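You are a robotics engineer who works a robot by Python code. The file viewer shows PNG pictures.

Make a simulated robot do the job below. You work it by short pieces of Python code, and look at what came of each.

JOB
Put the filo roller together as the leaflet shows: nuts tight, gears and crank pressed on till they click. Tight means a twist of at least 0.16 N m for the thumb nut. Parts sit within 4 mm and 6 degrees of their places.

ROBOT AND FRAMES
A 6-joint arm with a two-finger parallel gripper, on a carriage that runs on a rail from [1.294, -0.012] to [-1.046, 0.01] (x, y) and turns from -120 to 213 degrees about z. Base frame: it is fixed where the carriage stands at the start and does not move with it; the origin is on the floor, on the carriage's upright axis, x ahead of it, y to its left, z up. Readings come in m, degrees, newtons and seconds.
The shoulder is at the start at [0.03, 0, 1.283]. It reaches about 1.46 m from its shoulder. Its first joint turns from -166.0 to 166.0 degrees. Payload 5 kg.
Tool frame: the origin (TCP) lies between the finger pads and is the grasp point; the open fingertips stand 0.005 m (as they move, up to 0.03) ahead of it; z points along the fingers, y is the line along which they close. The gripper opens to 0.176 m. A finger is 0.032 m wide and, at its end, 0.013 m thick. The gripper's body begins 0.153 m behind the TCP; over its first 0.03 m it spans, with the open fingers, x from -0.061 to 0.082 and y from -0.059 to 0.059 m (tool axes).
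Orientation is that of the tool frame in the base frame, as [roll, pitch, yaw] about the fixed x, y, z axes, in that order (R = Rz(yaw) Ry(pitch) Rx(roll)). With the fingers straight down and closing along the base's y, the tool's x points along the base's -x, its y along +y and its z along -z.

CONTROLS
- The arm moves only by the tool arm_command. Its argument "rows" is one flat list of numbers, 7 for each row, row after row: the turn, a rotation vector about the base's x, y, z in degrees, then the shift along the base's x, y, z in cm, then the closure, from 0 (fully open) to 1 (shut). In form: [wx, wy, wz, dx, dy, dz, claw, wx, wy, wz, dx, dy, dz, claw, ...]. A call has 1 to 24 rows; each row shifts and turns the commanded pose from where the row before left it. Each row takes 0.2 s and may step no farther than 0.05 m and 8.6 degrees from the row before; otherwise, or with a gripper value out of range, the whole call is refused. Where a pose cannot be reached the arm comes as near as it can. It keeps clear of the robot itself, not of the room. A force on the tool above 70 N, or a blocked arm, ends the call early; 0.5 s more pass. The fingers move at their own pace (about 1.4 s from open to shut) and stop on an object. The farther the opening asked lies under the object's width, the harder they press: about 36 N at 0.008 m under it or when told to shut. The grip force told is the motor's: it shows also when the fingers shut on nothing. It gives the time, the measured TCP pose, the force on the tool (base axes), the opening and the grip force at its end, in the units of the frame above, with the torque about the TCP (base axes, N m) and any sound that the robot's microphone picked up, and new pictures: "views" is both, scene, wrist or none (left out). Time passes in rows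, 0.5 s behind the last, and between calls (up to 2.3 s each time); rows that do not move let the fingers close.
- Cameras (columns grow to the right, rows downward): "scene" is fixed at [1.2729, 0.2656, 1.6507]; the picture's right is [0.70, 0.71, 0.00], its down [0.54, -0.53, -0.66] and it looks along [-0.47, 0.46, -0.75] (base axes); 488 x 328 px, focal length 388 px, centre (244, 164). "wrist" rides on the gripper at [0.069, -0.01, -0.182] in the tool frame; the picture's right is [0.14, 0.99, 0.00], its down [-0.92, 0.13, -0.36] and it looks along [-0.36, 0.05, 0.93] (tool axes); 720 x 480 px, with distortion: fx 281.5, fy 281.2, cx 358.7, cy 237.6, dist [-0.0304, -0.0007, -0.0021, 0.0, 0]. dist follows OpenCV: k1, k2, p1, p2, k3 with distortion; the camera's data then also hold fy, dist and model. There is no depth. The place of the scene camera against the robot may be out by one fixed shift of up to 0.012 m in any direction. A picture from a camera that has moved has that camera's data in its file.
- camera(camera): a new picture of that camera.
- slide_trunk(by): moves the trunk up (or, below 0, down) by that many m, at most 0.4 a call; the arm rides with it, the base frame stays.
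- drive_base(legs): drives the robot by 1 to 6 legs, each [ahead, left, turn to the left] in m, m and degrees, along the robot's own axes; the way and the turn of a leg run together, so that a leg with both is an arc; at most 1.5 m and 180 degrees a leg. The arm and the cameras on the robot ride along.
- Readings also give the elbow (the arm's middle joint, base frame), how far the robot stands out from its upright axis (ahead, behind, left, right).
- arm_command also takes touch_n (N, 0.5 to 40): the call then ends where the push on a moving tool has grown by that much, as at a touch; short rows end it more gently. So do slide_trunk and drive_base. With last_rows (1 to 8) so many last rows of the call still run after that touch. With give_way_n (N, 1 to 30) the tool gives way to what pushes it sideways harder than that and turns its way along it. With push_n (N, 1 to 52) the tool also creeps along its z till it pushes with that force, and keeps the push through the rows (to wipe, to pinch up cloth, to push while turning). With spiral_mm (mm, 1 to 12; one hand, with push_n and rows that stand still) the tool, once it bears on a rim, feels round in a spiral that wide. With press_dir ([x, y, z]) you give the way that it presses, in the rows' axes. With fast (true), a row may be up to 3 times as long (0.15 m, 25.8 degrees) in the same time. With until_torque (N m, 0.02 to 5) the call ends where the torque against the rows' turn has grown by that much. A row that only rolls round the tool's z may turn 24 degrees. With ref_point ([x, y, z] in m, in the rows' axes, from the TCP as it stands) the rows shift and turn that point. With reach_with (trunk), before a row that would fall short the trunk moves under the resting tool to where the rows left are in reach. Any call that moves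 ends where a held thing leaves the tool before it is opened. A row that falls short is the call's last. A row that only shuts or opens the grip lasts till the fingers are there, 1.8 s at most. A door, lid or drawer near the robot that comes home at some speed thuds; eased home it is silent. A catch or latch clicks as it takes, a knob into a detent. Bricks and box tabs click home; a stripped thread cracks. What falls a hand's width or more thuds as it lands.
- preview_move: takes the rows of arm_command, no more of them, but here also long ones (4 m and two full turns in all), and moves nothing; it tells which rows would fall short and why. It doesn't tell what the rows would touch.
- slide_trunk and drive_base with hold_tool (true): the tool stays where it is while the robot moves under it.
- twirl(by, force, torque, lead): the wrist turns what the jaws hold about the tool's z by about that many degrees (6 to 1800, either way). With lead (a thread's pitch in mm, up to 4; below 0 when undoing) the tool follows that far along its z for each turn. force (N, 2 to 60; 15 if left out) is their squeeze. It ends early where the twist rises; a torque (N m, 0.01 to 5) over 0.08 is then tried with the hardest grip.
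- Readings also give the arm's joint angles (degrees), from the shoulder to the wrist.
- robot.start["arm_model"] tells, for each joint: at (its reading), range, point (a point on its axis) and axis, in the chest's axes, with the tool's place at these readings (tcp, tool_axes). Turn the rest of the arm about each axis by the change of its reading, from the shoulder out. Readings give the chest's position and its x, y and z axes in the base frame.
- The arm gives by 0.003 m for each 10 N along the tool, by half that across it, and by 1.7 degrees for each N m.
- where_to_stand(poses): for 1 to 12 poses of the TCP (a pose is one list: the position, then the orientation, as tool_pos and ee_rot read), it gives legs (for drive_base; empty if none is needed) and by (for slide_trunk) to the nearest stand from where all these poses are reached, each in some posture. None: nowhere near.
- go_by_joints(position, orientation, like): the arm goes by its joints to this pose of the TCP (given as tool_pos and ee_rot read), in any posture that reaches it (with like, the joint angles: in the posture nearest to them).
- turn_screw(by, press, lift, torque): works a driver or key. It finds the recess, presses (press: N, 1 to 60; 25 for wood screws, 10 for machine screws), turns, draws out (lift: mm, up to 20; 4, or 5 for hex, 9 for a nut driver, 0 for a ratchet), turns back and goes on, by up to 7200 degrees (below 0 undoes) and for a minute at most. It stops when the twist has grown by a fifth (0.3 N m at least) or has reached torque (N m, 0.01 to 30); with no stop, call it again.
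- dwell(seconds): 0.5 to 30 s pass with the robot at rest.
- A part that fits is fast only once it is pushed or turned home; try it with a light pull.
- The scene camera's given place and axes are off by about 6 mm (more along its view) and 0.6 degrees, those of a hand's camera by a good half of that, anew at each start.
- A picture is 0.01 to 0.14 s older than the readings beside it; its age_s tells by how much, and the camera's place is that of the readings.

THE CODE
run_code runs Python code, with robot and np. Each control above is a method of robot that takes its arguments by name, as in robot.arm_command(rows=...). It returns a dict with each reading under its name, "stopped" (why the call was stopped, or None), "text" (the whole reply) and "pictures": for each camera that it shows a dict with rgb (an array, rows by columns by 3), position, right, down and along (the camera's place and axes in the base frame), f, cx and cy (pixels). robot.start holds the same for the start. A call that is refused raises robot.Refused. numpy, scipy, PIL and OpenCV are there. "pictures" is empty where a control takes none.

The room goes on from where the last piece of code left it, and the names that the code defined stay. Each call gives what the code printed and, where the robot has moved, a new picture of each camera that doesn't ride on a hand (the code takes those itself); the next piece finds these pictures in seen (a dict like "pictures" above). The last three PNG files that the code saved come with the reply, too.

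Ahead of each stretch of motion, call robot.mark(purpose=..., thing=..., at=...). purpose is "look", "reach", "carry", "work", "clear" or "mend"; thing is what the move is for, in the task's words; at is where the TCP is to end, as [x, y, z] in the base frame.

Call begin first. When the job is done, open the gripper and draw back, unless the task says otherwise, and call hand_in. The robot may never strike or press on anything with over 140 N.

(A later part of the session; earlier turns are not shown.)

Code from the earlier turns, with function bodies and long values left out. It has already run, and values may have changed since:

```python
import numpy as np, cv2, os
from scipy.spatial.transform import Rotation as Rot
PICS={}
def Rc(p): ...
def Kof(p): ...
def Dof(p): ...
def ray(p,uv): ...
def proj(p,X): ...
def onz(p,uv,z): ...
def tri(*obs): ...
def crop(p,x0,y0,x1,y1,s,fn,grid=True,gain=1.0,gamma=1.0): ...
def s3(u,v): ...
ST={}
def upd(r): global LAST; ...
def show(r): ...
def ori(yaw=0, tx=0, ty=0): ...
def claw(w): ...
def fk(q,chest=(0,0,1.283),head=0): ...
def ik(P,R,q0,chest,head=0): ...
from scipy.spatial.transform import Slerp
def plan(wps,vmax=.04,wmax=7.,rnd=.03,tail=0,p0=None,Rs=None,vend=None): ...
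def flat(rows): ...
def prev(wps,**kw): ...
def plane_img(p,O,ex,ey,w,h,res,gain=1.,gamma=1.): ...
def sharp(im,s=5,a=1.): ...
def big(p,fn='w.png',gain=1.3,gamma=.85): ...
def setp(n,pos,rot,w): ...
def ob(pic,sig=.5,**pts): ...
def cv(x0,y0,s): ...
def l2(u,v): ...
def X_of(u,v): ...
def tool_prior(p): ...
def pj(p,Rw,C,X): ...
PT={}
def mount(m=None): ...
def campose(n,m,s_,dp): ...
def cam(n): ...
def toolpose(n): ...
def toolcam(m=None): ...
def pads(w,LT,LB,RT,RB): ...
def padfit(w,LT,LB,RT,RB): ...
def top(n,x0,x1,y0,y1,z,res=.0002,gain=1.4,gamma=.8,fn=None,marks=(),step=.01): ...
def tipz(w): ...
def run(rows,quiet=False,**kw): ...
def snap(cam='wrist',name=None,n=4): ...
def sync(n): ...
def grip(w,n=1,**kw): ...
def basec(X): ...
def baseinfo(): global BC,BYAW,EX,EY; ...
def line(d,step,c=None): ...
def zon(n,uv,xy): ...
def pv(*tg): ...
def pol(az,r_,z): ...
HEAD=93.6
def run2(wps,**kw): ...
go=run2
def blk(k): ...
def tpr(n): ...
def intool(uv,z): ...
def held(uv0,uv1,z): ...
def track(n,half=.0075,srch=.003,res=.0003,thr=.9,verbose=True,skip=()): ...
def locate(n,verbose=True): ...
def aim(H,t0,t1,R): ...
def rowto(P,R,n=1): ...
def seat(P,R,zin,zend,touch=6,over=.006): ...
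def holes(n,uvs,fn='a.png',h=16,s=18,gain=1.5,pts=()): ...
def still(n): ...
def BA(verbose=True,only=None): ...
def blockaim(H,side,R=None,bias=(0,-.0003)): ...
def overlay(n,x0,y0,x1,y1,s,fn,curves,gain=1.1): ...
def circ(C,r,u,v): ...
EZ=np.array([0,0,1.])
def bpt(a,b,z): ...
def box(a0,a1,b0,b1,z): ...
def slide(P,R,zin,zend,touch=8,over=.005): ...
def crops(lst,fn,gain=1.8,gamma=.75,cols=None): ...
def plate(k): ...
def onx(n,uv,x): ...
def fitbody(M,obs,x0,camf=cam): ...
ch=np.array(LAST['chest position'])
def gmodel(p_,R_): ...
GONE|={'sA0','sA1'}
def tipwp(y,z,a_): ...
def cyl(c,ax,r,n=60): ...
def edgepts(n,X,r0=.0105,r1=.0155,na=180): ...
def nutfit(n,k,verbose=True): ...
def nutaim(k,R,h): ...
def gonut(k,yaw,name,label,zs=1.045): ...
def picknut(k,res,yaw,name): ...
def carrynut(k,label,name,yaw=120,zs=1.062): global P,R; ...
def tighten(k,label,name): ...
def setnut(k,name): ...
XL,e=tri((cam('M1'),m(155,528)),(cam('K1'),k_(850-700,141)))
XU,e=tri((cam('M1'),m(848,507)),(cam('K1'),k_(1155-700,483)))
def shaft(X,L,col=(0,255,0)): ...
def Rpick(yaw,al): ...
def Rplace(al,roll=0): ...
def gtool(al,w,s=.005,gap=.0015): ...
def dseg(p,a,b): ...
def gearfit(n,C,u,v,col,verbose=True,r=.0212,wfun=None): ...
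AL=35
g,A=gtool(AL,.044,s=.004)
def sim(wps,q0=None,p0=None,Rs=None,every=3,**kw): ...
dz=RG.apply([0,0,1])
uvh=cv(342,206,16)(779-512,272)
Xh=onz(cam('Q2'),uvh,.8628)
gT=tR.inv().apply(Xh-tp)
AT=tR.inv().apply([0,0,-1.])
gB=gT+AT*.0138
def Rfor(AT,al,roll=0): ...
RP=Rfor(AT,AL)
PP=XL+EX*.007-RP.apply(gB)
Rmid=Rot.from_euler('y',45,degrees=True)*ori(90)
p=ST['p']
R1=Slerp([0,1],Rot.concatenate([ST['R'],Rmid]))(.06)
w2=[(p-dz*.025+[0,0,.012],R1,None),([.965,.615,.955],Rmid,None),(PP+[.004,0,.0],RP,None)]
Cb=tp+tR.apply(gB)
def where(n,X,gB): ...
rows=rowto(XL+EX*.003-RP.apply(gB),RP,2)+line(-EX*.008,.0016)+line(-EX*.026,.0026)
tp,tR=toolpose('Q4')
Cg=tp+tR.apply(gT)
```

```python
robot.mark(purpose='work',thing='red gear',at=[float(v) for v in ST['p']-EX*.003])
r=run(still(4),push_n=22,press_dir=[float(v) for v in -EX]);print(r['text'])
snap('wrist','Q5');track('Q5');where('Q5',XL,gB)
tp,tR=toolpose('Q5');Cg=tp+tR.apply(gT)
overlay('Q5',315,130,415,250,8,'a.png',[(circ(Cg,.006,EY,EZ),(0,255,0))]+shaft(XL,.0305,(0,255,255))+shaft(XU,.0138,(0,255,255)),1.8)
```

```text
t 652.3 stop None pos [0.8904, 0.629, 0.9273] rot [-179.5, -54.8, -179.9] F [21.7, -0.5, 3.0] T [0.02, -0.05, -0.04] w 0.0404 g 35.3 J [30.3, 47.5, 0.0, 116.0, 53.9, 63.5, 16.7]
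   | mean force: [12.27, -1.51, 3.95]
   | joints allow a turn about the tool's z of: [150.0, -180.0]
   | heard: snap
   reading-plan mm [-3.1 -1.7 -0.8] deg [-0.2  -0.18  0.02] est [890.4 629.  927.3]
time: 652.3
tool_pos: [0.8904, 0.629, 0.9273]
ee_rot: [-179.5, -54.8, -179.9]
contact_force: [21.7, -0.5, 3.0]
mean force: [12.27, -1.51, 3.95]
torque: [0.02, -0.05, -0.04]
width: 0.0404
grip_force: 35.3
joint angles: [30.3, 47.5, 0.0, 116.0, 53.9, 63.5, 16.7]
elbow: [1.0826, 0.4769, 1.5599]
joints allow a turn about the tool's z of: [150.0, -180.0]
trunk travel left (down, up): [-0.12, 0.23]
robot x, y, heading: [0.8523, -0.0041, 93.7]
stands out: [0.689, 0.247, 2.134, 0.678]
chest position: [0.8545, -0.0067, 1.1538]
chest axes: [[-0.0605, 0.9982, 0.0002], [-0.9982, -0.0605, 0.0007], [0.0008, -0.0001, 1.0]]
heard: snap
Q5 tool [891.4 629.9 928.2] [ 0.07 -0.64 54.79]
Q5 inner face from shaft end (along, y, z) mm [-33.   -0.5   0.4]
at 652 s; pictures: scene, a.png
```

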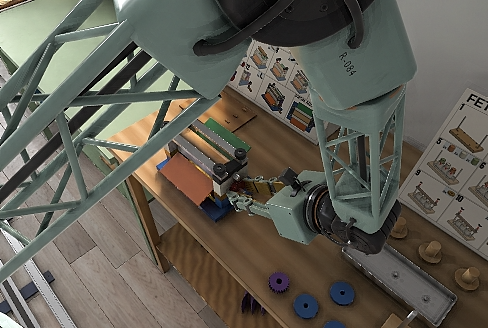

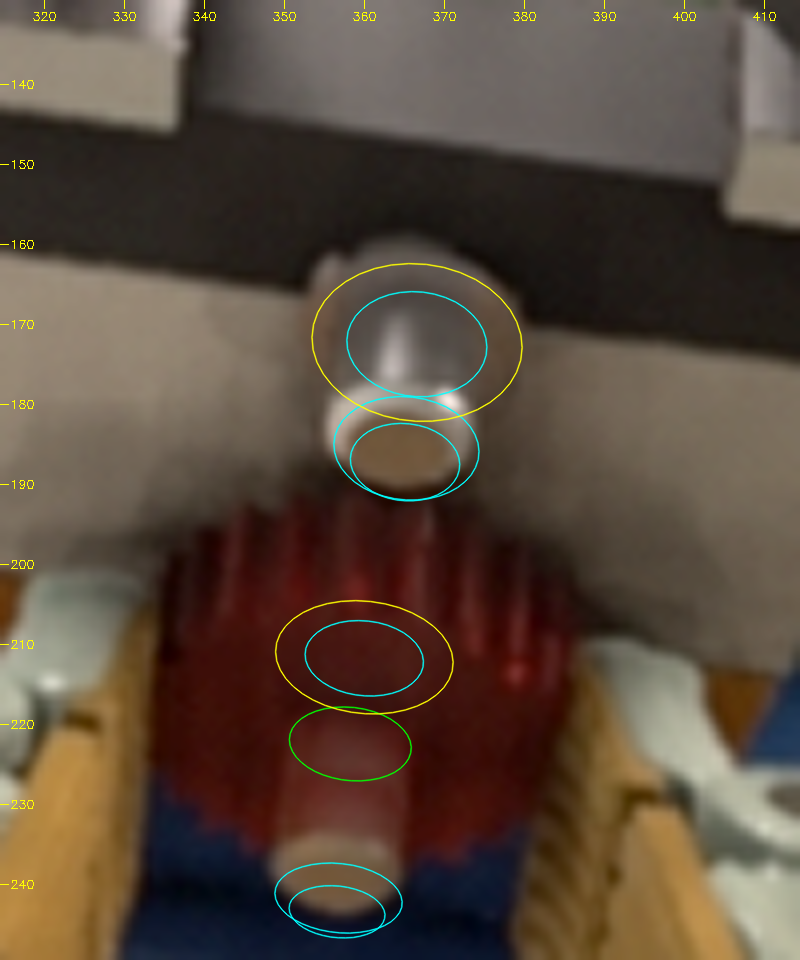

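```python
r=run(line(EX*.0085,.0022)+still(3))
snap('wrist','Q6');track('Q6');where('Q6',XL,gB)
tp,tR=toolpose('Q6');Cg=tp+tR.apply(gT)
overlay('Q6',315,130,415,250,8,'a.png',[(circ(Cg,.006,EY,EZ),(0,255,0))]+shaft(XL,.0305,(0,255,255))+shaft(XU,.0138,(0,255,255)),1.8)
```

```text
t 653.8 stop None pos [0.8905, 0.6291, 0.9271] rot [-179.2, -55.0, -179.9] F [0.2, -1.9, 6.8] T [0.0, 0.1, 0.0] w 0.0404 g 34.8 J [30.5, 47.7, 0.0, 115.8, 53.8, 63.9, 16.7]
   | mean force: [1.06, -1.78, 6.53]
   | joints allow a turn about the tool's z of: [150.0, -190.0]
   reading-plan mm [-8.4  0.  -0.2] deg [-0.17  0.2   0.25] est [890.5 629.1 927.1]
Q6 tool [891.6 630.6 927.8] [ 2.000e-02 -7.800e-01  5.503e+01]
Q6 inner face from shaft end (along, y, z) mm [-32.9   0.1   0.1]
at 654 s; pictures: scene, a.png
```

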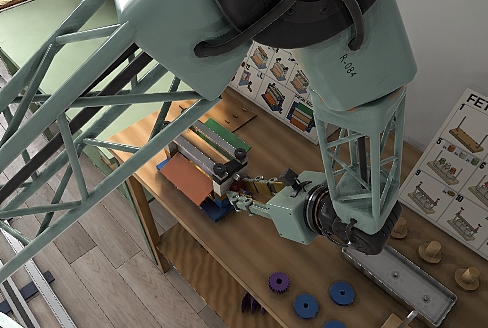

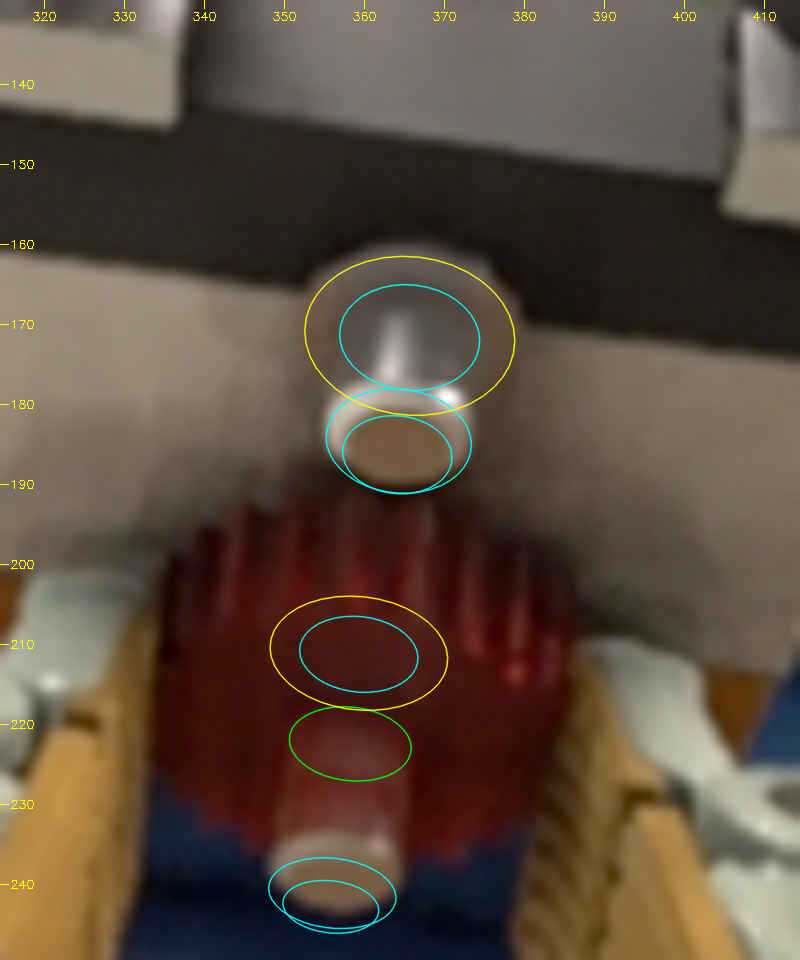

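```python
r=run(line(EX*.005+[0,-.0003,.0016],.0027)+still(3))
snap('wrist','Q7');track('Q7');where('Q7',XL,gB)
tp,tR=toolpose('Q7');Cg=tp+tR.apply(gT)
overlay('Q7',315,130,415,250,8,'a.png',[(circ(Cg,.006,EY,EZ),(0,255,0))]+shaft(XL,.0305,(0,255,255))+shaft(XU,.0138,(0,255,255)),1.8)
```

```text
t 654.9 stop None pos [0.893, 0.6297, 0.9292] rot [-179.3, -55.0, -179.9] F [-4.3, 0.8, 1.0] T [0.01, 0.03, 0.02] w 0.0404 g 34.5 J [30.7, 47.7, 0.0, 115.7, 53.5, 63.9, 16.8]
   | mean force: [-3.4, 0.15, 0.49]
   | joints allow a turn about the tool's z of: [150.0, -190.0]
   reading-plan mm [-2.5  0.9  0.5] deg [ 0.06  0.   -0.08] est [894.9 629.1 928.8]
Q7 tool [895.3 630.1 928.7] [ 0.08 -0.78 55.01]
Q7 inner face from shaft end (along, y, z) mm [-29.2  -0.5   1. ]
at 655 s; pictures: scene, a.png
```

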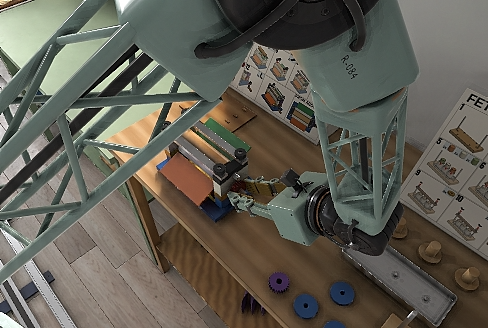

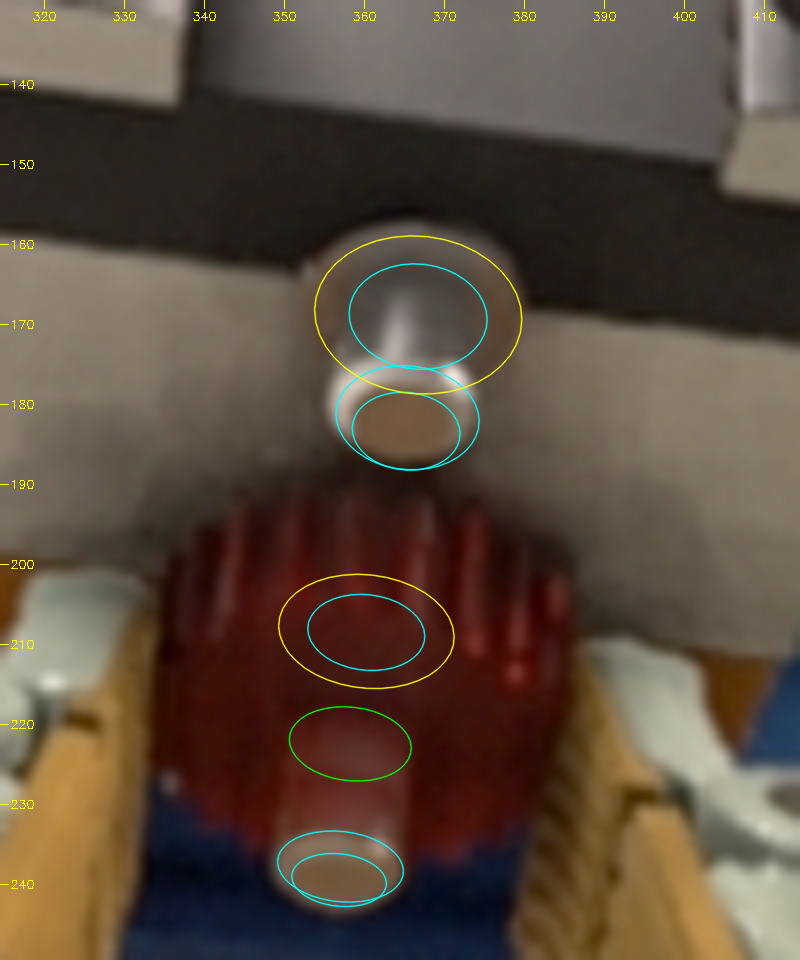

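```python
ob('Q7',sig=.3,shU=cv(315,130,8)(403,424));locate('Q7');sync('Q7');where('Q7',XL,gB)
g,A=gtool(AL,.040,s=.003)
for yaw in(0,-15,-30,-45):
    RG=Rpick(yaw,AL);PG=np.r_[PT['purple'][:2],.849]-RG.apply(g);q,e=ik(PG,RG,[10,35,0,130,-50,40,130],ch,HEAD);print(yaw,PG.round(3),q,e)
RG=Rpick(-1,AL);PG=np.r_[PT['purple'][:2],.849]-RG.apply(g);dz=RG.apply([0,0,1]);p=ST['p'];d0=ST['R'].apply([0,0,1])
w1=[(p-d0*.04+[0,0,.005],None,claw(.054)),([1.0,.625,.96],ori(0),claw(.054)),(PG-dz*.05,RG,claw(.054)),(PG-dz*.024,RG,claw(.054))]
e1=sim(w1,vmax=.03,wmax=6,rnd=.02,vend=.2,every=1)
```

```text
Q7 marks {'shU': 0.1} dp [ 0.3  0.2 -0.3]
Q7 tool [895.6 630.3 928.3] [ 0.07 -0.78 55.01]
Q7 inner face from shaft end (along, y, z) mm [-28.8  -0.2   0.6]
0 [1.065 0.552 0.884] [  6.1  39.9   0.  135.7 -85.9  35.  172. ] 1.4
-15 [1.065 0.554 0.884] [  6.5  41.1   0.  129.5 -65.8  37.9 165. ] 0.0
-30 [1.066 0.556 0.884] [  8.1  42.5   0.  123.3 -49.7  42.8 161.1] 0.0
-45 [1.067 0.557 0.884] [ 10.5  44.1   0.  117.6 -37.2  48.2 160.6] 0.0
0 [0.904 0.63  0.936] [ 31.6  47.3   0.  115.   52.4  64.8  17.6] 0.0 dq 1 post 0.144
1 [0.917 0.631 0.946] [ 32.5  46.7   0.  114.2  51.2  65.9  18.6] 0.0 dq 1 post 0.139
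2 [0.926 0.631 0.952] [ 32.2  44.6   0.  114.5  49.3  63.2  20.8] 0.0 dq 3 post 0.158
3 [0.937 0.63  0.956] [ 31.4  42.    0.  115.3  46.8  58.9  23.8] 0.0 dq 4 post 0.185
4 [0.948 0.629 0.957] [ 30.5  39.8   0.  116.   43.9  54.5  27. ] 0.0 dq 4 post 0.211
5 [0.956 0.629 0.958] [ 29.1  37.7   0.  117.   40.9  49.9  30.6] 0.0 dq 5 post 0.238
6 [0.963 0.628 0.958] [ 27.5  35.9   0.  118.   37.2  45.3  34.9] 0.0 dq 5 post 0.264
7 [0.971 0.627 0.958] [ 25.7  34.3   0.  118.9  32.7  40.8  40.1] 0.0 dq 5 post 0.290
8 [0.978 0.627 0.959] [ 23.8  32.9   0.  119.9  27.   36.5  46.5] 0.0 dq 6 post 0.314
9 [0.987 0.626 0.959] [ 21.9  31.7   0.  120.9  19.8  32.6  54.4] 0.0 dq 8 post 0.337
10 [0.995 0.623 0.958] [ 19.8  30.9   0.  122.1  10.8  29.   64.2] 0.0 dq 10 post 0.357
11 [1.002 0.618 0.956] [ 17.6  30.3   0.  123.6  -0.6  26.   76.6] 0.0 dq 12 post 0.377
12 [1.007 0.611 0.953] [ 15.2  30.1   0.  125.3 -14.5  24.2  91.8] 0.0 dq 15 post 0.396
13 [1.012 0.601 0.948] [ 12.8  30.3   0.  127.4 -30.1  23.5 109. ] 0.0 dq 17 post 0.412
14 [1.018 0.589 0.943] [ 10.3  30.9   0.  129.5 -45.6  24.6 126.4] 0.0 dq 17 post 0.429
15 [1.024 0.577 0.937] [  7.9  31.9   0.  131.6 -58.6  27.3 141.6] 0.0 dq 15 post 0.444
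16 [1.03  0.566 0.931] [  5.5  33.5   0.  133.4 -68.4  31.2 153.9] 0.0 dq 12 post 0.458
17 [1.036 0.556 0.924] [  3.8  35.3   0.  134.9 -74.7  34.8 162.5] 0.0 dq 9 post 0.467
18 [1.042 0.553 0.917] [  3.6  36.6   0.  135.3 -77.7  35.9 166.1] 0.0 dq 4 post 0.465
19 [1.048 0.553 0.908] [  4.2  37.4   0.  135.4 -79.6  35.7 167.7] 0.0 dq 2 post 0.457
20 [1.051 0.552 0.904] [  4.6  37.9   0.  135.4 -80.6  35.5 168.6] 0.0 dq 1 post 0.452
rows 21 min post 0.139
at 655 s; pictures: none, as the robot has not moved
```

```python
robot.mark(purpose='clear',thing='red gear',at=[float(v) for v in p-d0*.04])
r=run([[0,0,0,-.12,0,0,claw(.052)]],quiet=True);r=grip(.054,quiet=True) if r['width']<.046 else r
print(r['width'],r['contact_force'])
snap('wrist','Q8');ob('Q8',sig=.6);
RG=Rpick(-18,AL);PG=np.r_[PT['purple'][:2],.849]-RG.apply(g);dz=RG.apply([0,0,1]);p=ST['p']
robot.mark(purpose='reach',thing='purple gear',at=list(map(float,PG)))
w1=[(p-d0*.04+[0,0,.005],None,claw(.054)),([1.0,.625,.96],ori(-6),claw(.054)),(PG-dz*.05,RG,claw(.054)),(PG-dz*.024,RG,claw(.054))]
r=go(w1,vmax=.03,wmax=6,rnd=.02,vend=.2)
snap('wrist','U1');track('U1');big(PICS['U1'])
X=PT['purple'];top('U1',X[0]-.03,X[0]+.03,X[1]-.03,X[1]+.03,X[2],res=.0001,gain=2,marks=[X],fn='a.png');
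crop(PICS['Q8'],315,130,415,250,8,'b.png',True,1.8,.8)
```

```text
0.0513 [-0.6, -0.1, 0.2]
t 660.4 stop None pos [1.0526, 0.5596, 0.9047] rot [-179.9, 35.0, 162.0] F [0.3, -0.4, 0.2] T [0.01, 0.03, -0.01] w 0.0535 g 0.0 J [5.3, 39.5, 0.0, 127.7, -58.7, 40.2, 160.9]
   | joints allow a turn about the tool's z of: [10.0, -330.0]
   reading-plan mm [0.1 1.  0.9] deg [-0.08  0.03 -0.06] est [1052.5  558.8  904. ]
U1 marks {'purple': 0.5} dp [-0.2 -0.1 -0.3]
U1 tool [1052.4  559.3  904.1] [-14.81 -10.13 -33.69]
at 660 s; pictures: scene, w.png, a.png, b.png
```

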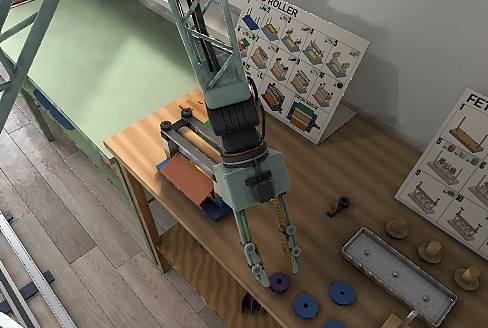

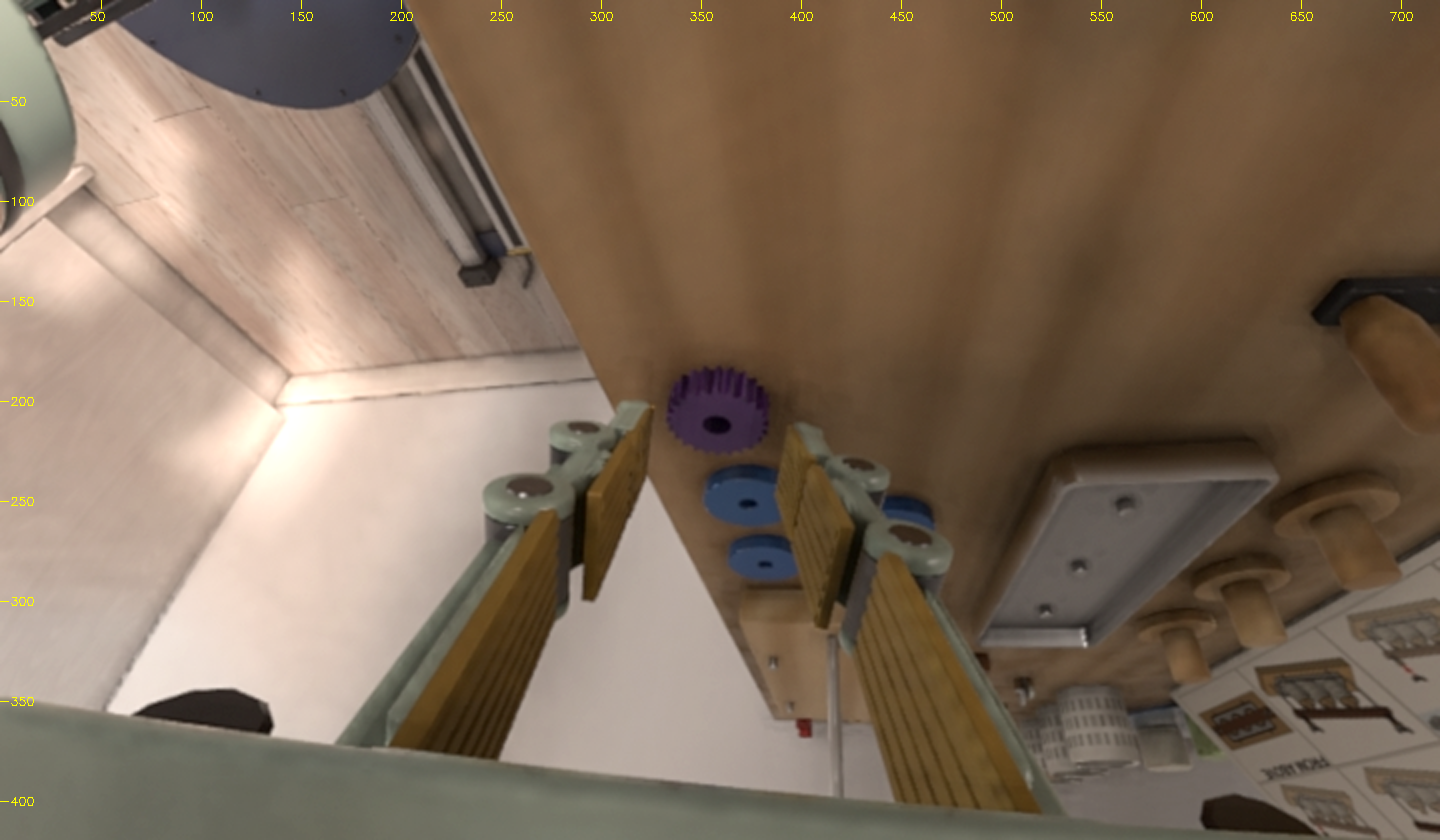

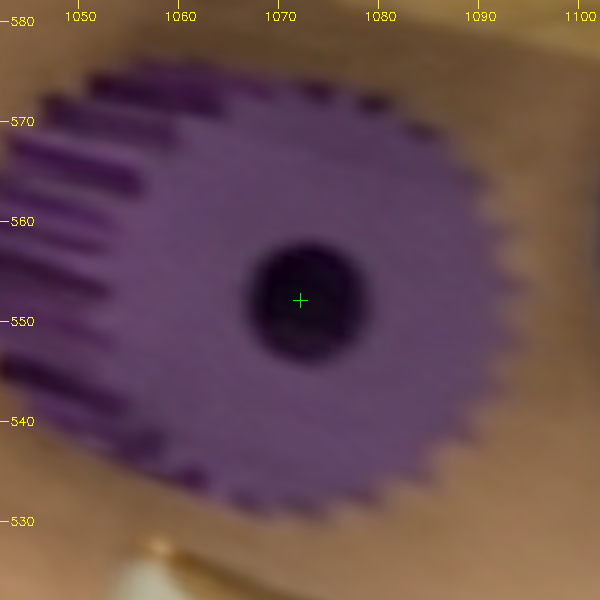

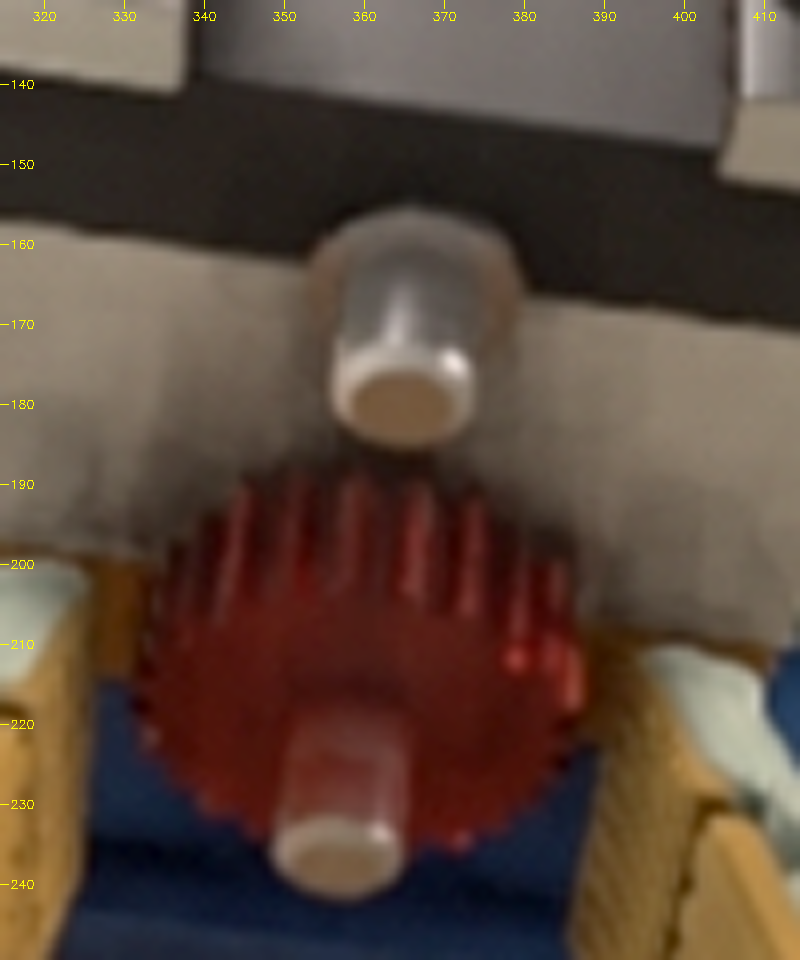

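```python
sync('U1')
PG=PG+[.0004,-.0003,0]
rows=rowto(PG-dz*.010,RG,2)+line(dz*.010,.0034)
r=run(rows,touch_n=6,quiet=True);print(r['stopped'],r['contact_force'])
r=grip(.03);GONE.add('purple')
snap('wrist','U2');track('U2');sync('U2')
holes('U2',[(358,220)],gain=3,h=34,s=13,pts=[PT['purple']],fn='a.png')
print('post',tri((cam('U1'),(416.3,318)),(cam('U2'),(0,0)))[0] if 0 else onz(cam('U1'),(416.3,318),.872))
big(PICS['U2'])
```

```text
None [0.1, -0.1, -0.2]
t 663.4 stop None pos [1.0643, 0.5526, 0.8843] rot [-179.9, 35.0, 162.0] F [0.8, 0.3, 0.4] T [0.0, 0.02, 0.0] w 0.0394 g 31.9 J [6.6, 41.2, 0.0, 128.5, -62.4, 38.7, 164.1]
   | mean force: [-0.03, 0.03, -0.08]
   | joints allow a turn about the tool's z of: [0.0, -330.0]
   reading-plan mm [-1.3 -1.1  0.1] deg [-0.06  0.02 -0.04] est [1065.2  553.4  884.2]
U2 tool [1065.6  553.8  884.4] [-14.82 -10.19 -33.69]
post [1.31958736 0.59284469 0.872     ]
at 663 s; pictures: scene, a.png, w.png
```

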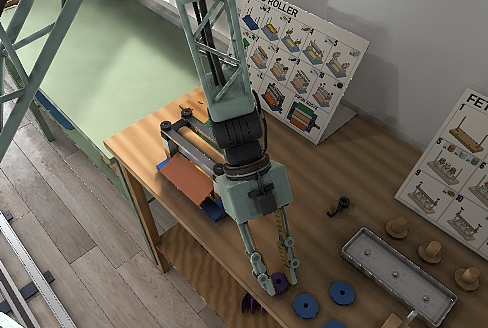

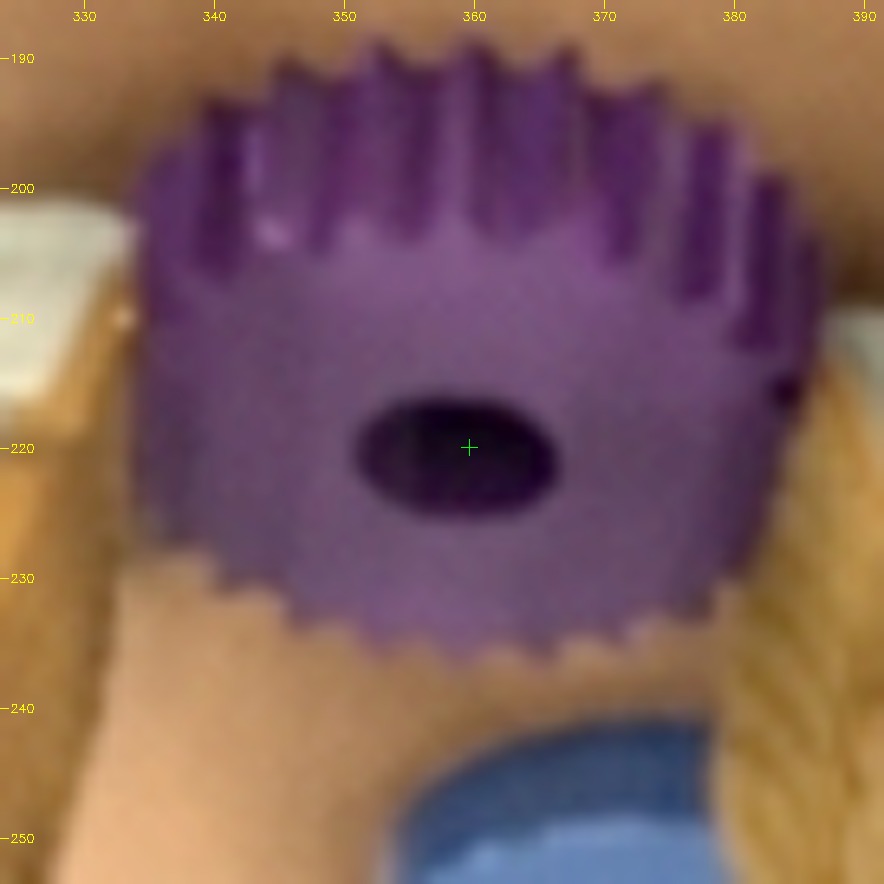

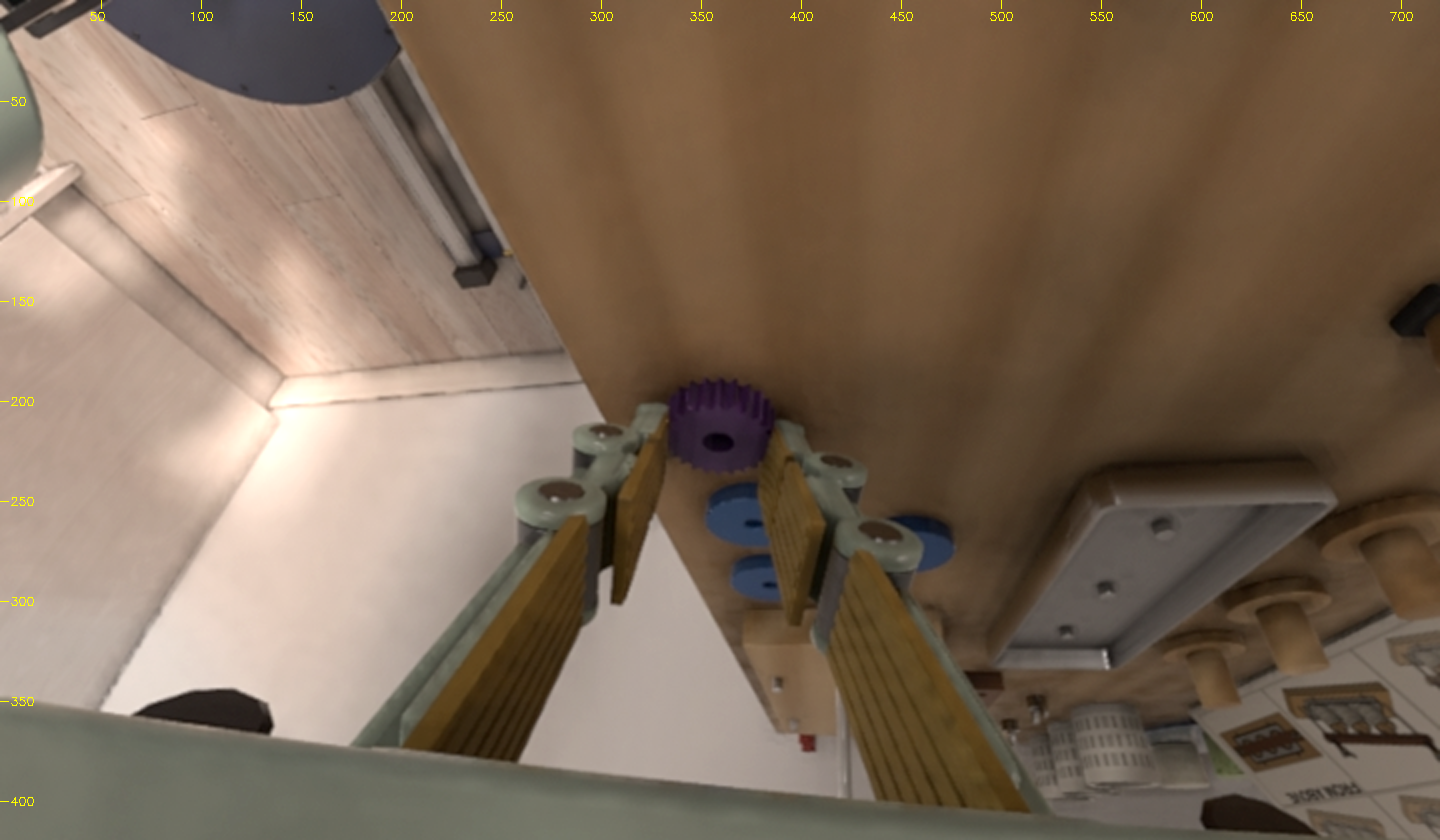

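```python
tp,tR=toolpose('U2')
uvh=cv(324,186,13)(457,458);Xh=onz(cam('U2'),uvh,.8628);print(uvh,Xh)
gTp=tR.inv().apply(Xh-tp);ATp=tR.inv().apply([0,0,-1.]);gBp=gTp+ATp*.0138;print(gTp*1e3,gBp*1e3,ATp)
def gearcurve(C,u,v,ph,r0=.0197,r1=.0222):
    a=np.radians(np.arange(0,360.1,7.5)+ph);r=np.where(np.arange(len(a))%2==0,r1,r0)
    return C+r[:,None]*(np.outer(np.cos(a),u)+np.outer(np.sin(a),v))
php=gearfit('U2',Xh,[1,0,0],[0,1,0],'purple')
overlay('U2',324,180,394,245,12,'a.png',[(gearcurve(Xh,[1,0,0],[0,1,0],php),(0,255,0)),(gearcurve(Xh-[0,0,.0138],[1,0,0],[0,1,0],php),(255,255,0)),(circ(Xh,.006,[1,0,0],[0,1,0]),(0,255,0))],2.5)
# red gear on the shaft
tp3,tR3=toolpose('Q3');C3=tp3+tR3.apply(gT);phr=gearfit('Q3',C3,EY,EZ,'red')
ob('Q8',sig=.3,shU=cv(315,130,8)(405,404));locate('Q8')
CR=XL-EX*.016
phr8=gearfit('Q8',CR,EY,EZ,'red')
overlay('Q8',324,180,394,245,12,'b.png',[(gearcurve(CR,EY,EZ,phr),(0,255,0)),(gearcurve(CR-EX*.0138,EY,EZ,phr),(255,255,0))]+shaft(XL,.016,(0,255,255))[:2],2.5)
r=upd(robot.dwell(seconds=.5)) if 0 else None
```

```text
(358.6923076923077, 220.76923076923077) [1.07253896 0.5513983  0.8628    ]
[ 6.36183808 -0.14324812 21.94109346] [14.28173483 -0.1385246  33.24220904] [5.73905561e-01 3.42284177e-04 8.18921418e-01]
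U2 purple tooth at 4.0 (mod 15) amp 0.008
Q3 red tooth at 8.0 (mod 15) amp 0.022
Q8 marks {'shU': 0.2} dp [ 0.8 -0.1 -0.8]
Q8 tool [896.3 630.4 926.9] [ 0.06 -0.73 54.99]
Q8 red tooth at 8.0 (mod 15) amp 0.013
at 663 s; pictures: a.png, b.png
```

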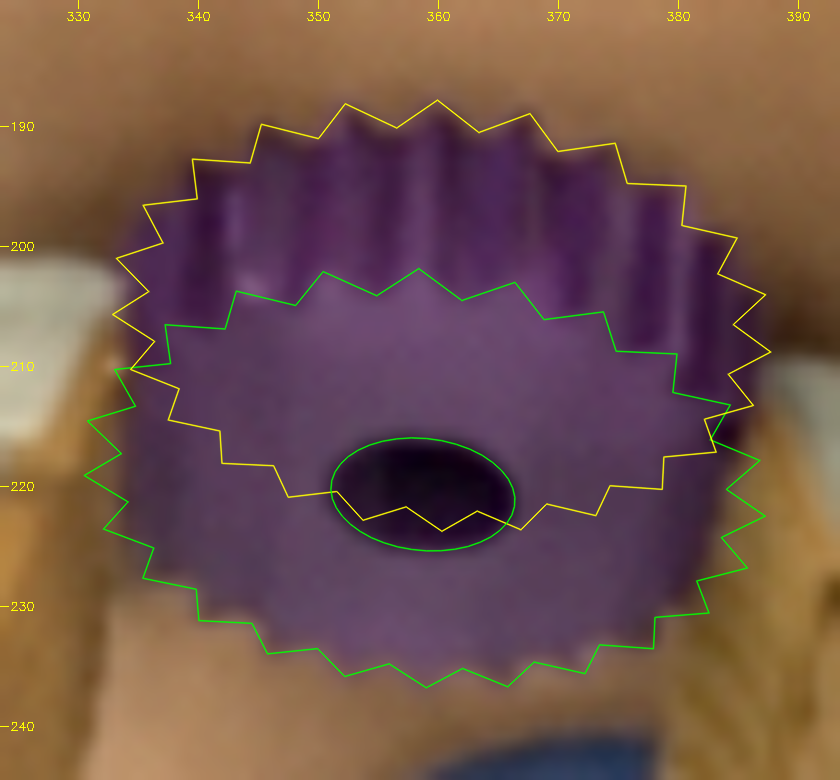

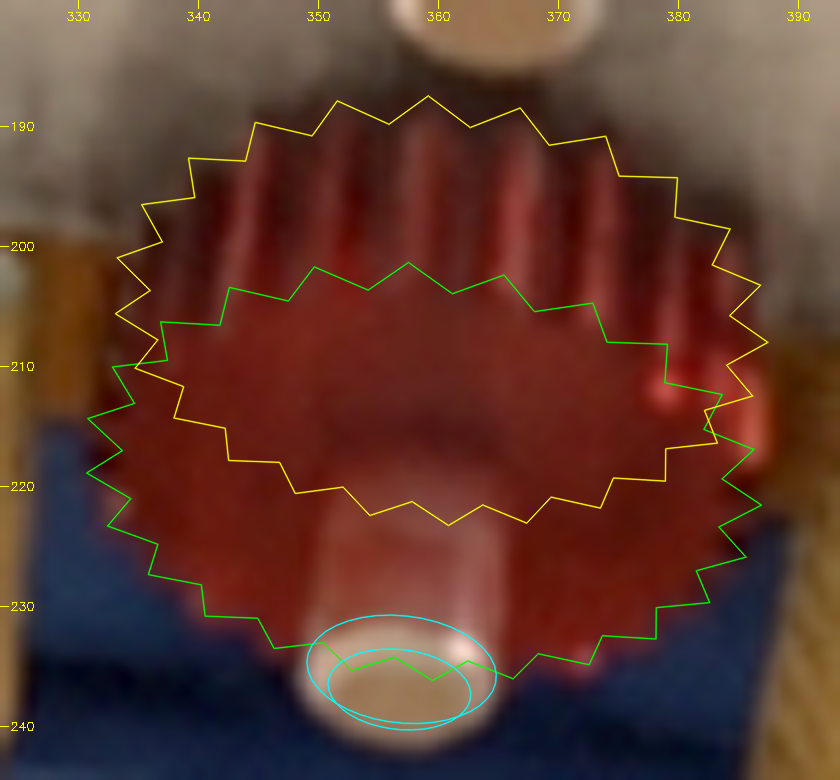

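```python
tooth=tR.inv().apply([np.cos(np.radians(4.2)),np.sin(np.radians(4.2)),0])
def tph(R_): t=R_.apply(tooth);return np.degrees(np.arctan2(t[2],np.dot(t,EY)))%15
for ro in(-8,-7.5,-7,7,7.5): print(ro,tph(Rfor(ATp,AL,ro)))
ros=np.arange(-10,-5,.1);ro=ros[np.argmin([abs((tph(Rfor(ATp,AL,x))-14.5+7.5)%15-7.5) for x in ros])];print('roll',ro)
RP=Rfor(ATp,AL,ro);PP=XU+EX*.010-RP.apply(gBp);print(PP)
robot.mark(purpose='carry',thing='purple gear',at=list(map(float,XU-EX*.014-RP.apply(gBp))))
p=ST['p']
w2=[(p-dz*.03+[0,0,.015],None,None),([1.0,.625,.985],ori(-8),None),(PP+[.02,0,.003],RP,None),(PP,RP,None)]
e2=sim(w2,vmax=.03,wmax=6,rnd=.02,vend=.25)
r=go(w2,vmax=.03,wmax=6,rnd=.02,vend=.25)
snap('wrist','U3');big(PICS['U3']);where('U3',XU,gBp)
tp,tR=toolpose('U3');Cg=tp+tR.apply(gTp)
overlay('U3',315,150,415,290,7,'a.png',[(circ(Cg,.006,EY,EZ),(0,255,0)),(circ(Cg,.0222,EY,EZ),(0,255,0))]+shaft(XL,.016,(0,255,255))[:2]+shaft(XU,.0138,(0,255,255)),1.8)
ks=('tipFR','tipBR')
holes('U3',[tuple(proj(cam('U3'),PT[k])) for k in ks],gain=2.,h=16,s=14,pts=[PT[k] for k in ks],fn='b.png');print([proj(cam('U3'),PT[k]) for k in ks])
```

```text
-8 14.119879832777755
-7.5 14.619879832777741
-7 0.11987983277775527
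7 14.119879832777762
7.5 14.619879832777755
roll -7.6000000000000085
[0.91751616 0.63120308 0.96816457]
0 [1.061 0.555 0.895] [  6.3  40.3   0.  128.2 -60.7  39.4 162.4] 0.0 dq 2 post 0.431
3 [1.035 0.578 0.941] [  8.2  33.6   0.  126.7 -47.   34.6 143. ] 0.0 dq 10 post 0.438
6 [1.011 0.61  0.971] [ 14.4  29.2   0.  123.8 -17.1  28.6 104.5] 0.0 dq 14 post 0.411
9 [0.992 0.625 0.982] [ 21.4  29.8   0.  120.2  15.4  34.4  66.4] 0.0 dq 10 post 0.358
12 [0.97  0.628 0.978] [ 27.1  34.5   0.  116.3  32.9  47.6  46.1] 0.0 dq 6 post 0.284
15 [0.95  0.63  0.974] [ 31.4  41.3   0.  112.4  41.9  62.1  34.6] 0.0 dq 5 post 0.199
18 [0.925 0.631 0.969] [ 32.1  45.9   0.  110.9  46.3  70.   29.5] 0.0 dq 1 post 0.157
19 [0.918 0.631 0.968] [ 31.6  45.9   0.  111.4  46.9  69.6  29.3] 0.0 dq 1 post 0.160
rows 20 min post 0.155
t 667.9 stop None pos [0.9175, 0.632, 0.9691] rot [-167.0, -54.0, 169.8] F [0.9, 0.4, -0.2] T [-0.01, 0.0, 0.02] w 0.0394 g 31.7 J [31.5, 45.7, 0.0, 111.6, 46.8, 69.4, 29.3]
   | joints allow a turn about the tool's z of: [140.0, -200.0]
   reading-plan mm [-0.   0.8  0.9] deg [ 0.   -0.27 -0.01] est [917.5 631.4 968.4]
U3 inner face from shaft end (along, y, z) mm [10.9  1.   0. ]
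[array([321.2929163, 132.6447931]), array([404.18557715, 135.30977604])]
at 668 s; pictures: scene, w.png, a.png, b.png
```

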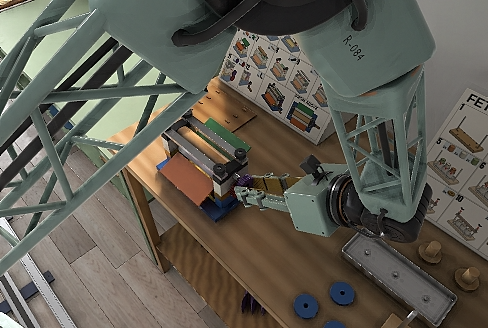

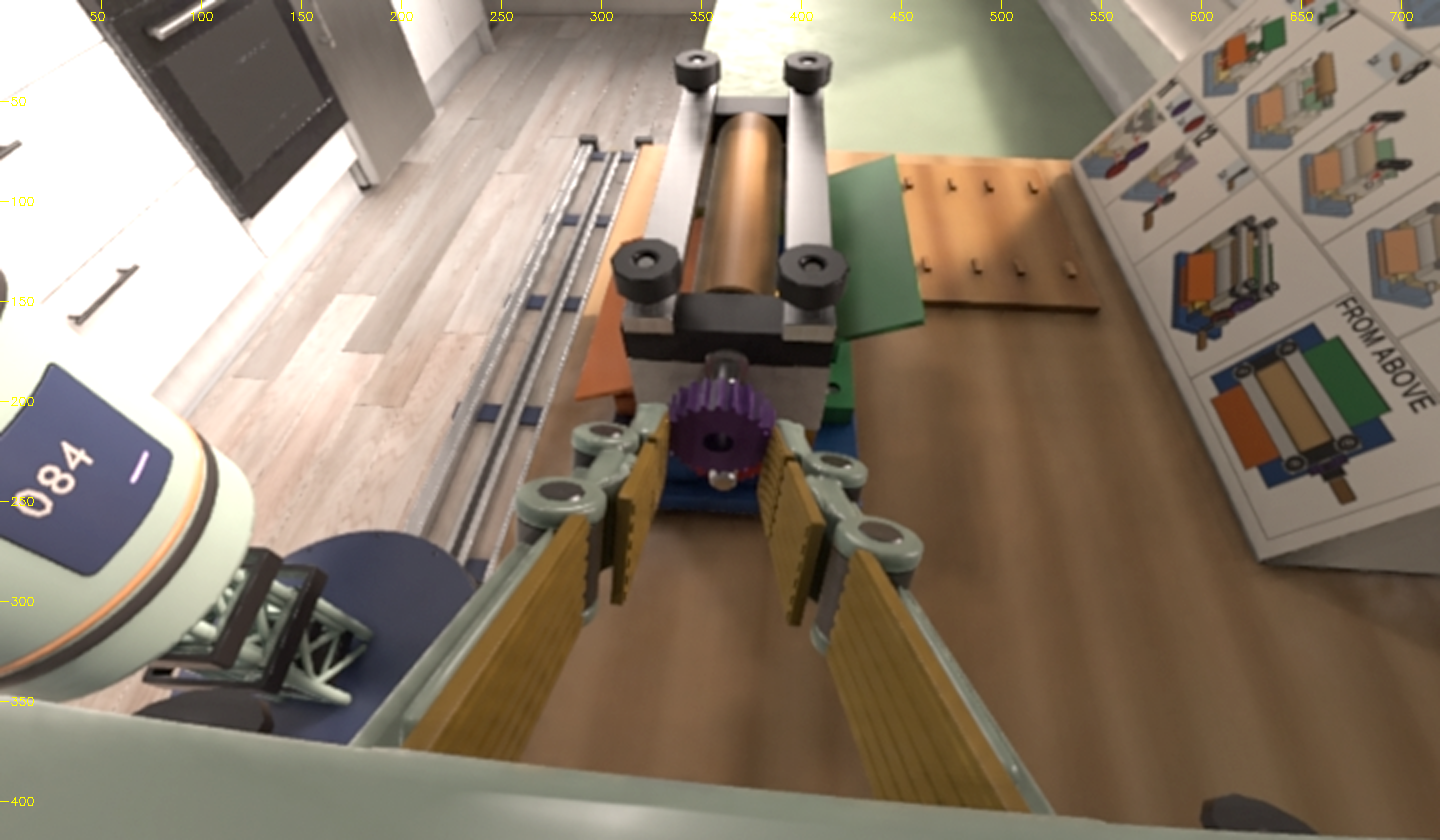

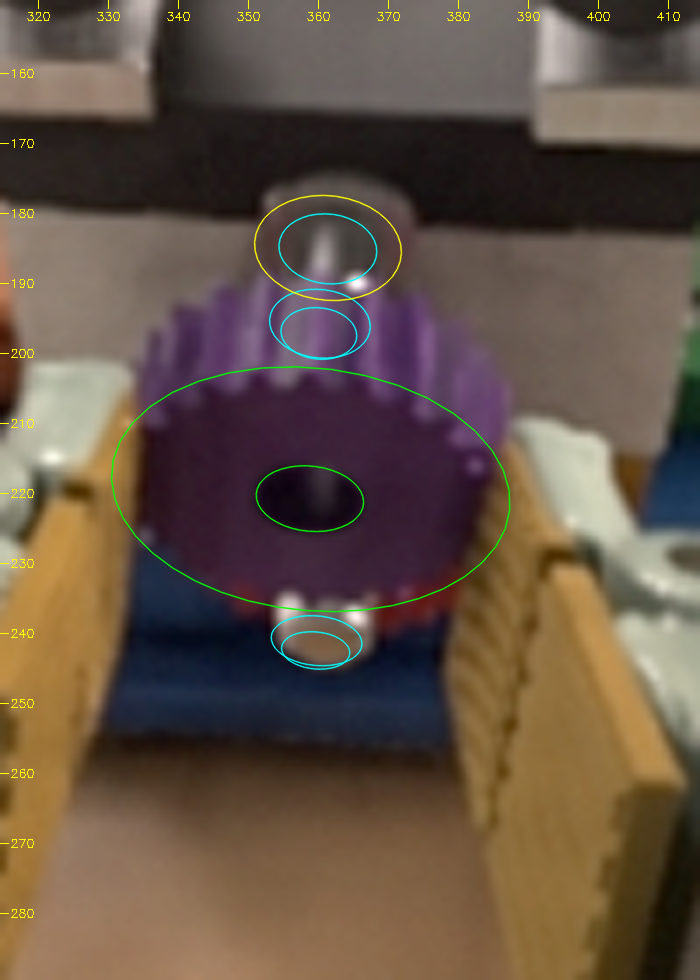

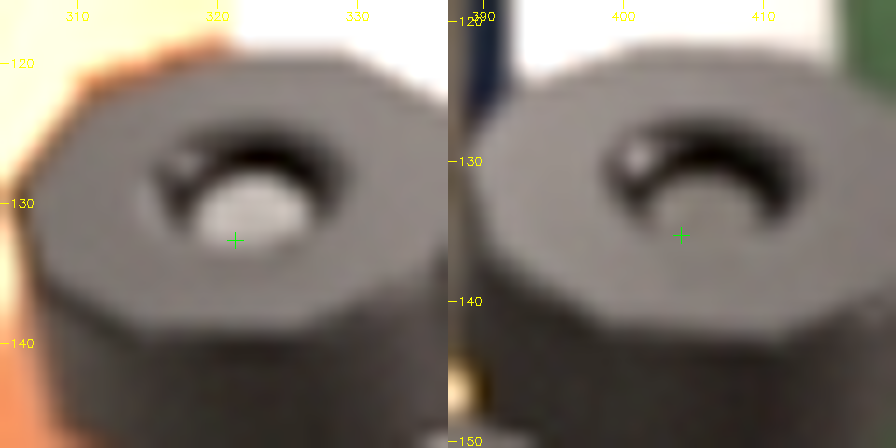

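```python
ob('U3',sig=.35,tipFR=cv(305,116,14)(252,218),tipBR=cv(388,119,14)(258,220));locate('U3');sync('U3');where('U3',XU,gBp)
rows=rowto(XU+EX*.003-RP.apply(gBp)+[0,0,.0002],RP,2)+line(-EX*.007,.0014)+line(-EX*.010,.002)
r=run(rows,touch_n=7)
snap('wrist','U4');o=where('U4',XU,gBp)
def ov(n):
    tp,tR=toolpose(n);Cg=tp+tR.apply(gTp)
    overlay(n,315,150,415,290,7,'a.png',[(circ(Cg,.006,EY,EZ),(0,255,0))]+shaft(XL,.016,(0,255,255))[:2]+shaft(XU,.0138,(0,255,255))[:1],1.8)
ov('U4')
```

```text
U3 marks {'tipFR': 0.4, 'tipBR': 0.4} dp [ 0.4 -1.  -0.7]
U3 tool [918.8 631.2 967.5] [-6.03 -4.67 55.06]
U3 inner face from shaft end (along, y, z) mm [11.3 -0.  -0.7]
t 670.5 stop None pos [0.8927, 0.6303, 0.969] rot [-167.1, -54.0, 169.8] F [3.6, 0.1, -0.3] T [0.03, 0.02, -0.08] w 0.0394 g 31.8 J [29.8, 45.1, 0.0, 113.2, 48.7, 68.1, 28.9]
   | joints allow a turn about the tool's z of: [140.0, -200.0]
   reading-plan mm [-0.8 -0.7  0.6] deg [ 0.06 -0.28 -0.09] est [893.3 630.8 968.5]
U4 inner face from shaft end (along, y, z) mm [-13.7  -0.5   0.1]
at 671 s; pictures: scene, a.png
```

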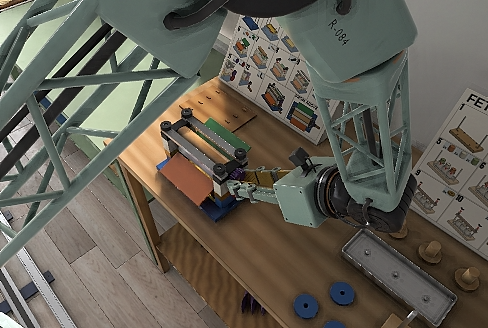

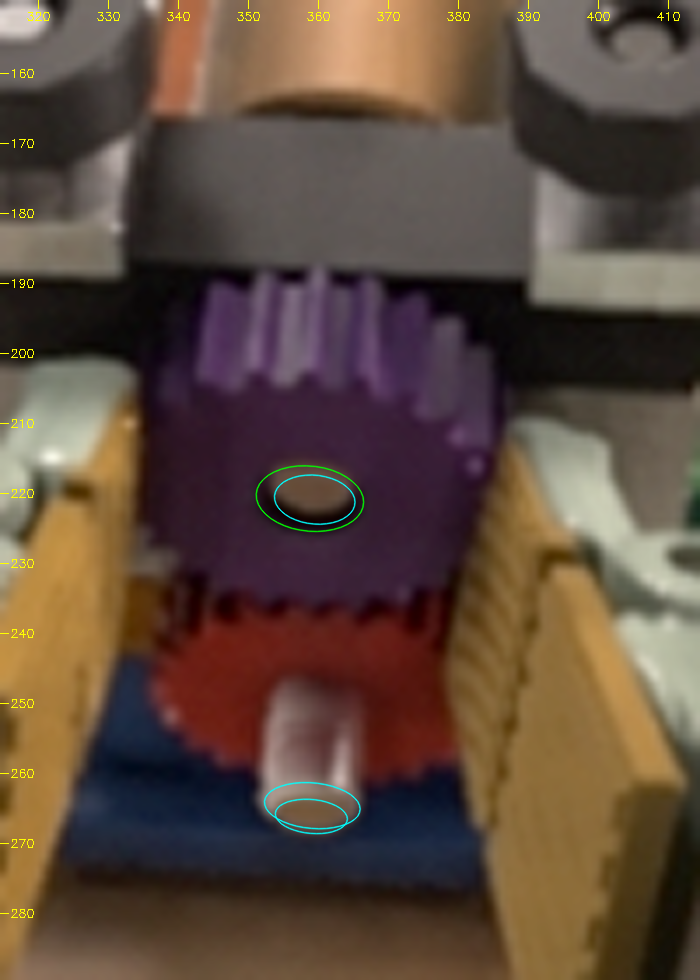

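```python
robot.mark(purpose='work',thing='purple gear',at=[float(v) for v in ST['p']-EX*.003])
r=run(still(4),push_n=22,press_dir=[float(v) for v in -EX])
snap('wrist','U5');where('U5',XU,gBp)
if 'snap' in r['text'] or 'click' in r['text']:
    F=r['contact_force']
    r=run(line(EX*(F[0]*.0004+.0052)+[0,0,.0012],.0028)+still(3))
    snap('wrist','U6');where('U6',XU,gBp)
    crops([('U4',325,180,395,275,6),('U5',325,180,395,275,6),('U6',325,180,395,275,6)],'a.png')
else: ov('U5')
```

```text
t 671.5 stop None pos [0.8901, 0.6305, 0.9689] rot [-167.2, -53.8, 170.0] F [20.0, -1.8, -2.7] T [-0.01, -0.14, 0.14] w 0.0394 g 32.2 J [29.4, 45.0, 0.0, 113.3, 48.6, 67.9, 29.1]
   | mean force: [13.36, -0.36, -1.41]
   | joints allow a turn about the tool's z of: [140.0, -200.0]
   | heard: snap
   reading-plan mm [-3.2 -0.3  0.4] deg [ 0.07 -0.42  0.05] est [890.1 630.5 968.9]
U5 inner face from shaft end (along, y, z) mm [-16.3  -0.6   0.5]
t 673.2 stop None pos [0.8927, 0.6301, 0.97] rot [-167.2, -53.9, 169.9] F [-1.9, 0.1, -2.8] T [0.02, -0.13, -0.01] w 0.0389 g 31.5 J [29.8, 45.0, 0.0, 113.1, 48.4, 68.1, 29.1]
   | mean force: [-1.25, 0.24, -1.68]
   | joints allow a turn about the tool's z of: [140.0, -200.0]
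   reading-plan mm [-10.6  -0.5  -0.1] deg [ 0.02  0.1  -0.1 ] est [892.7 630.1 970. ]
U6 inner face from shaft end (along, y, z) mm [-13.2  -0.3   0.8]
at 673 s; pictures: scene, a.png
```

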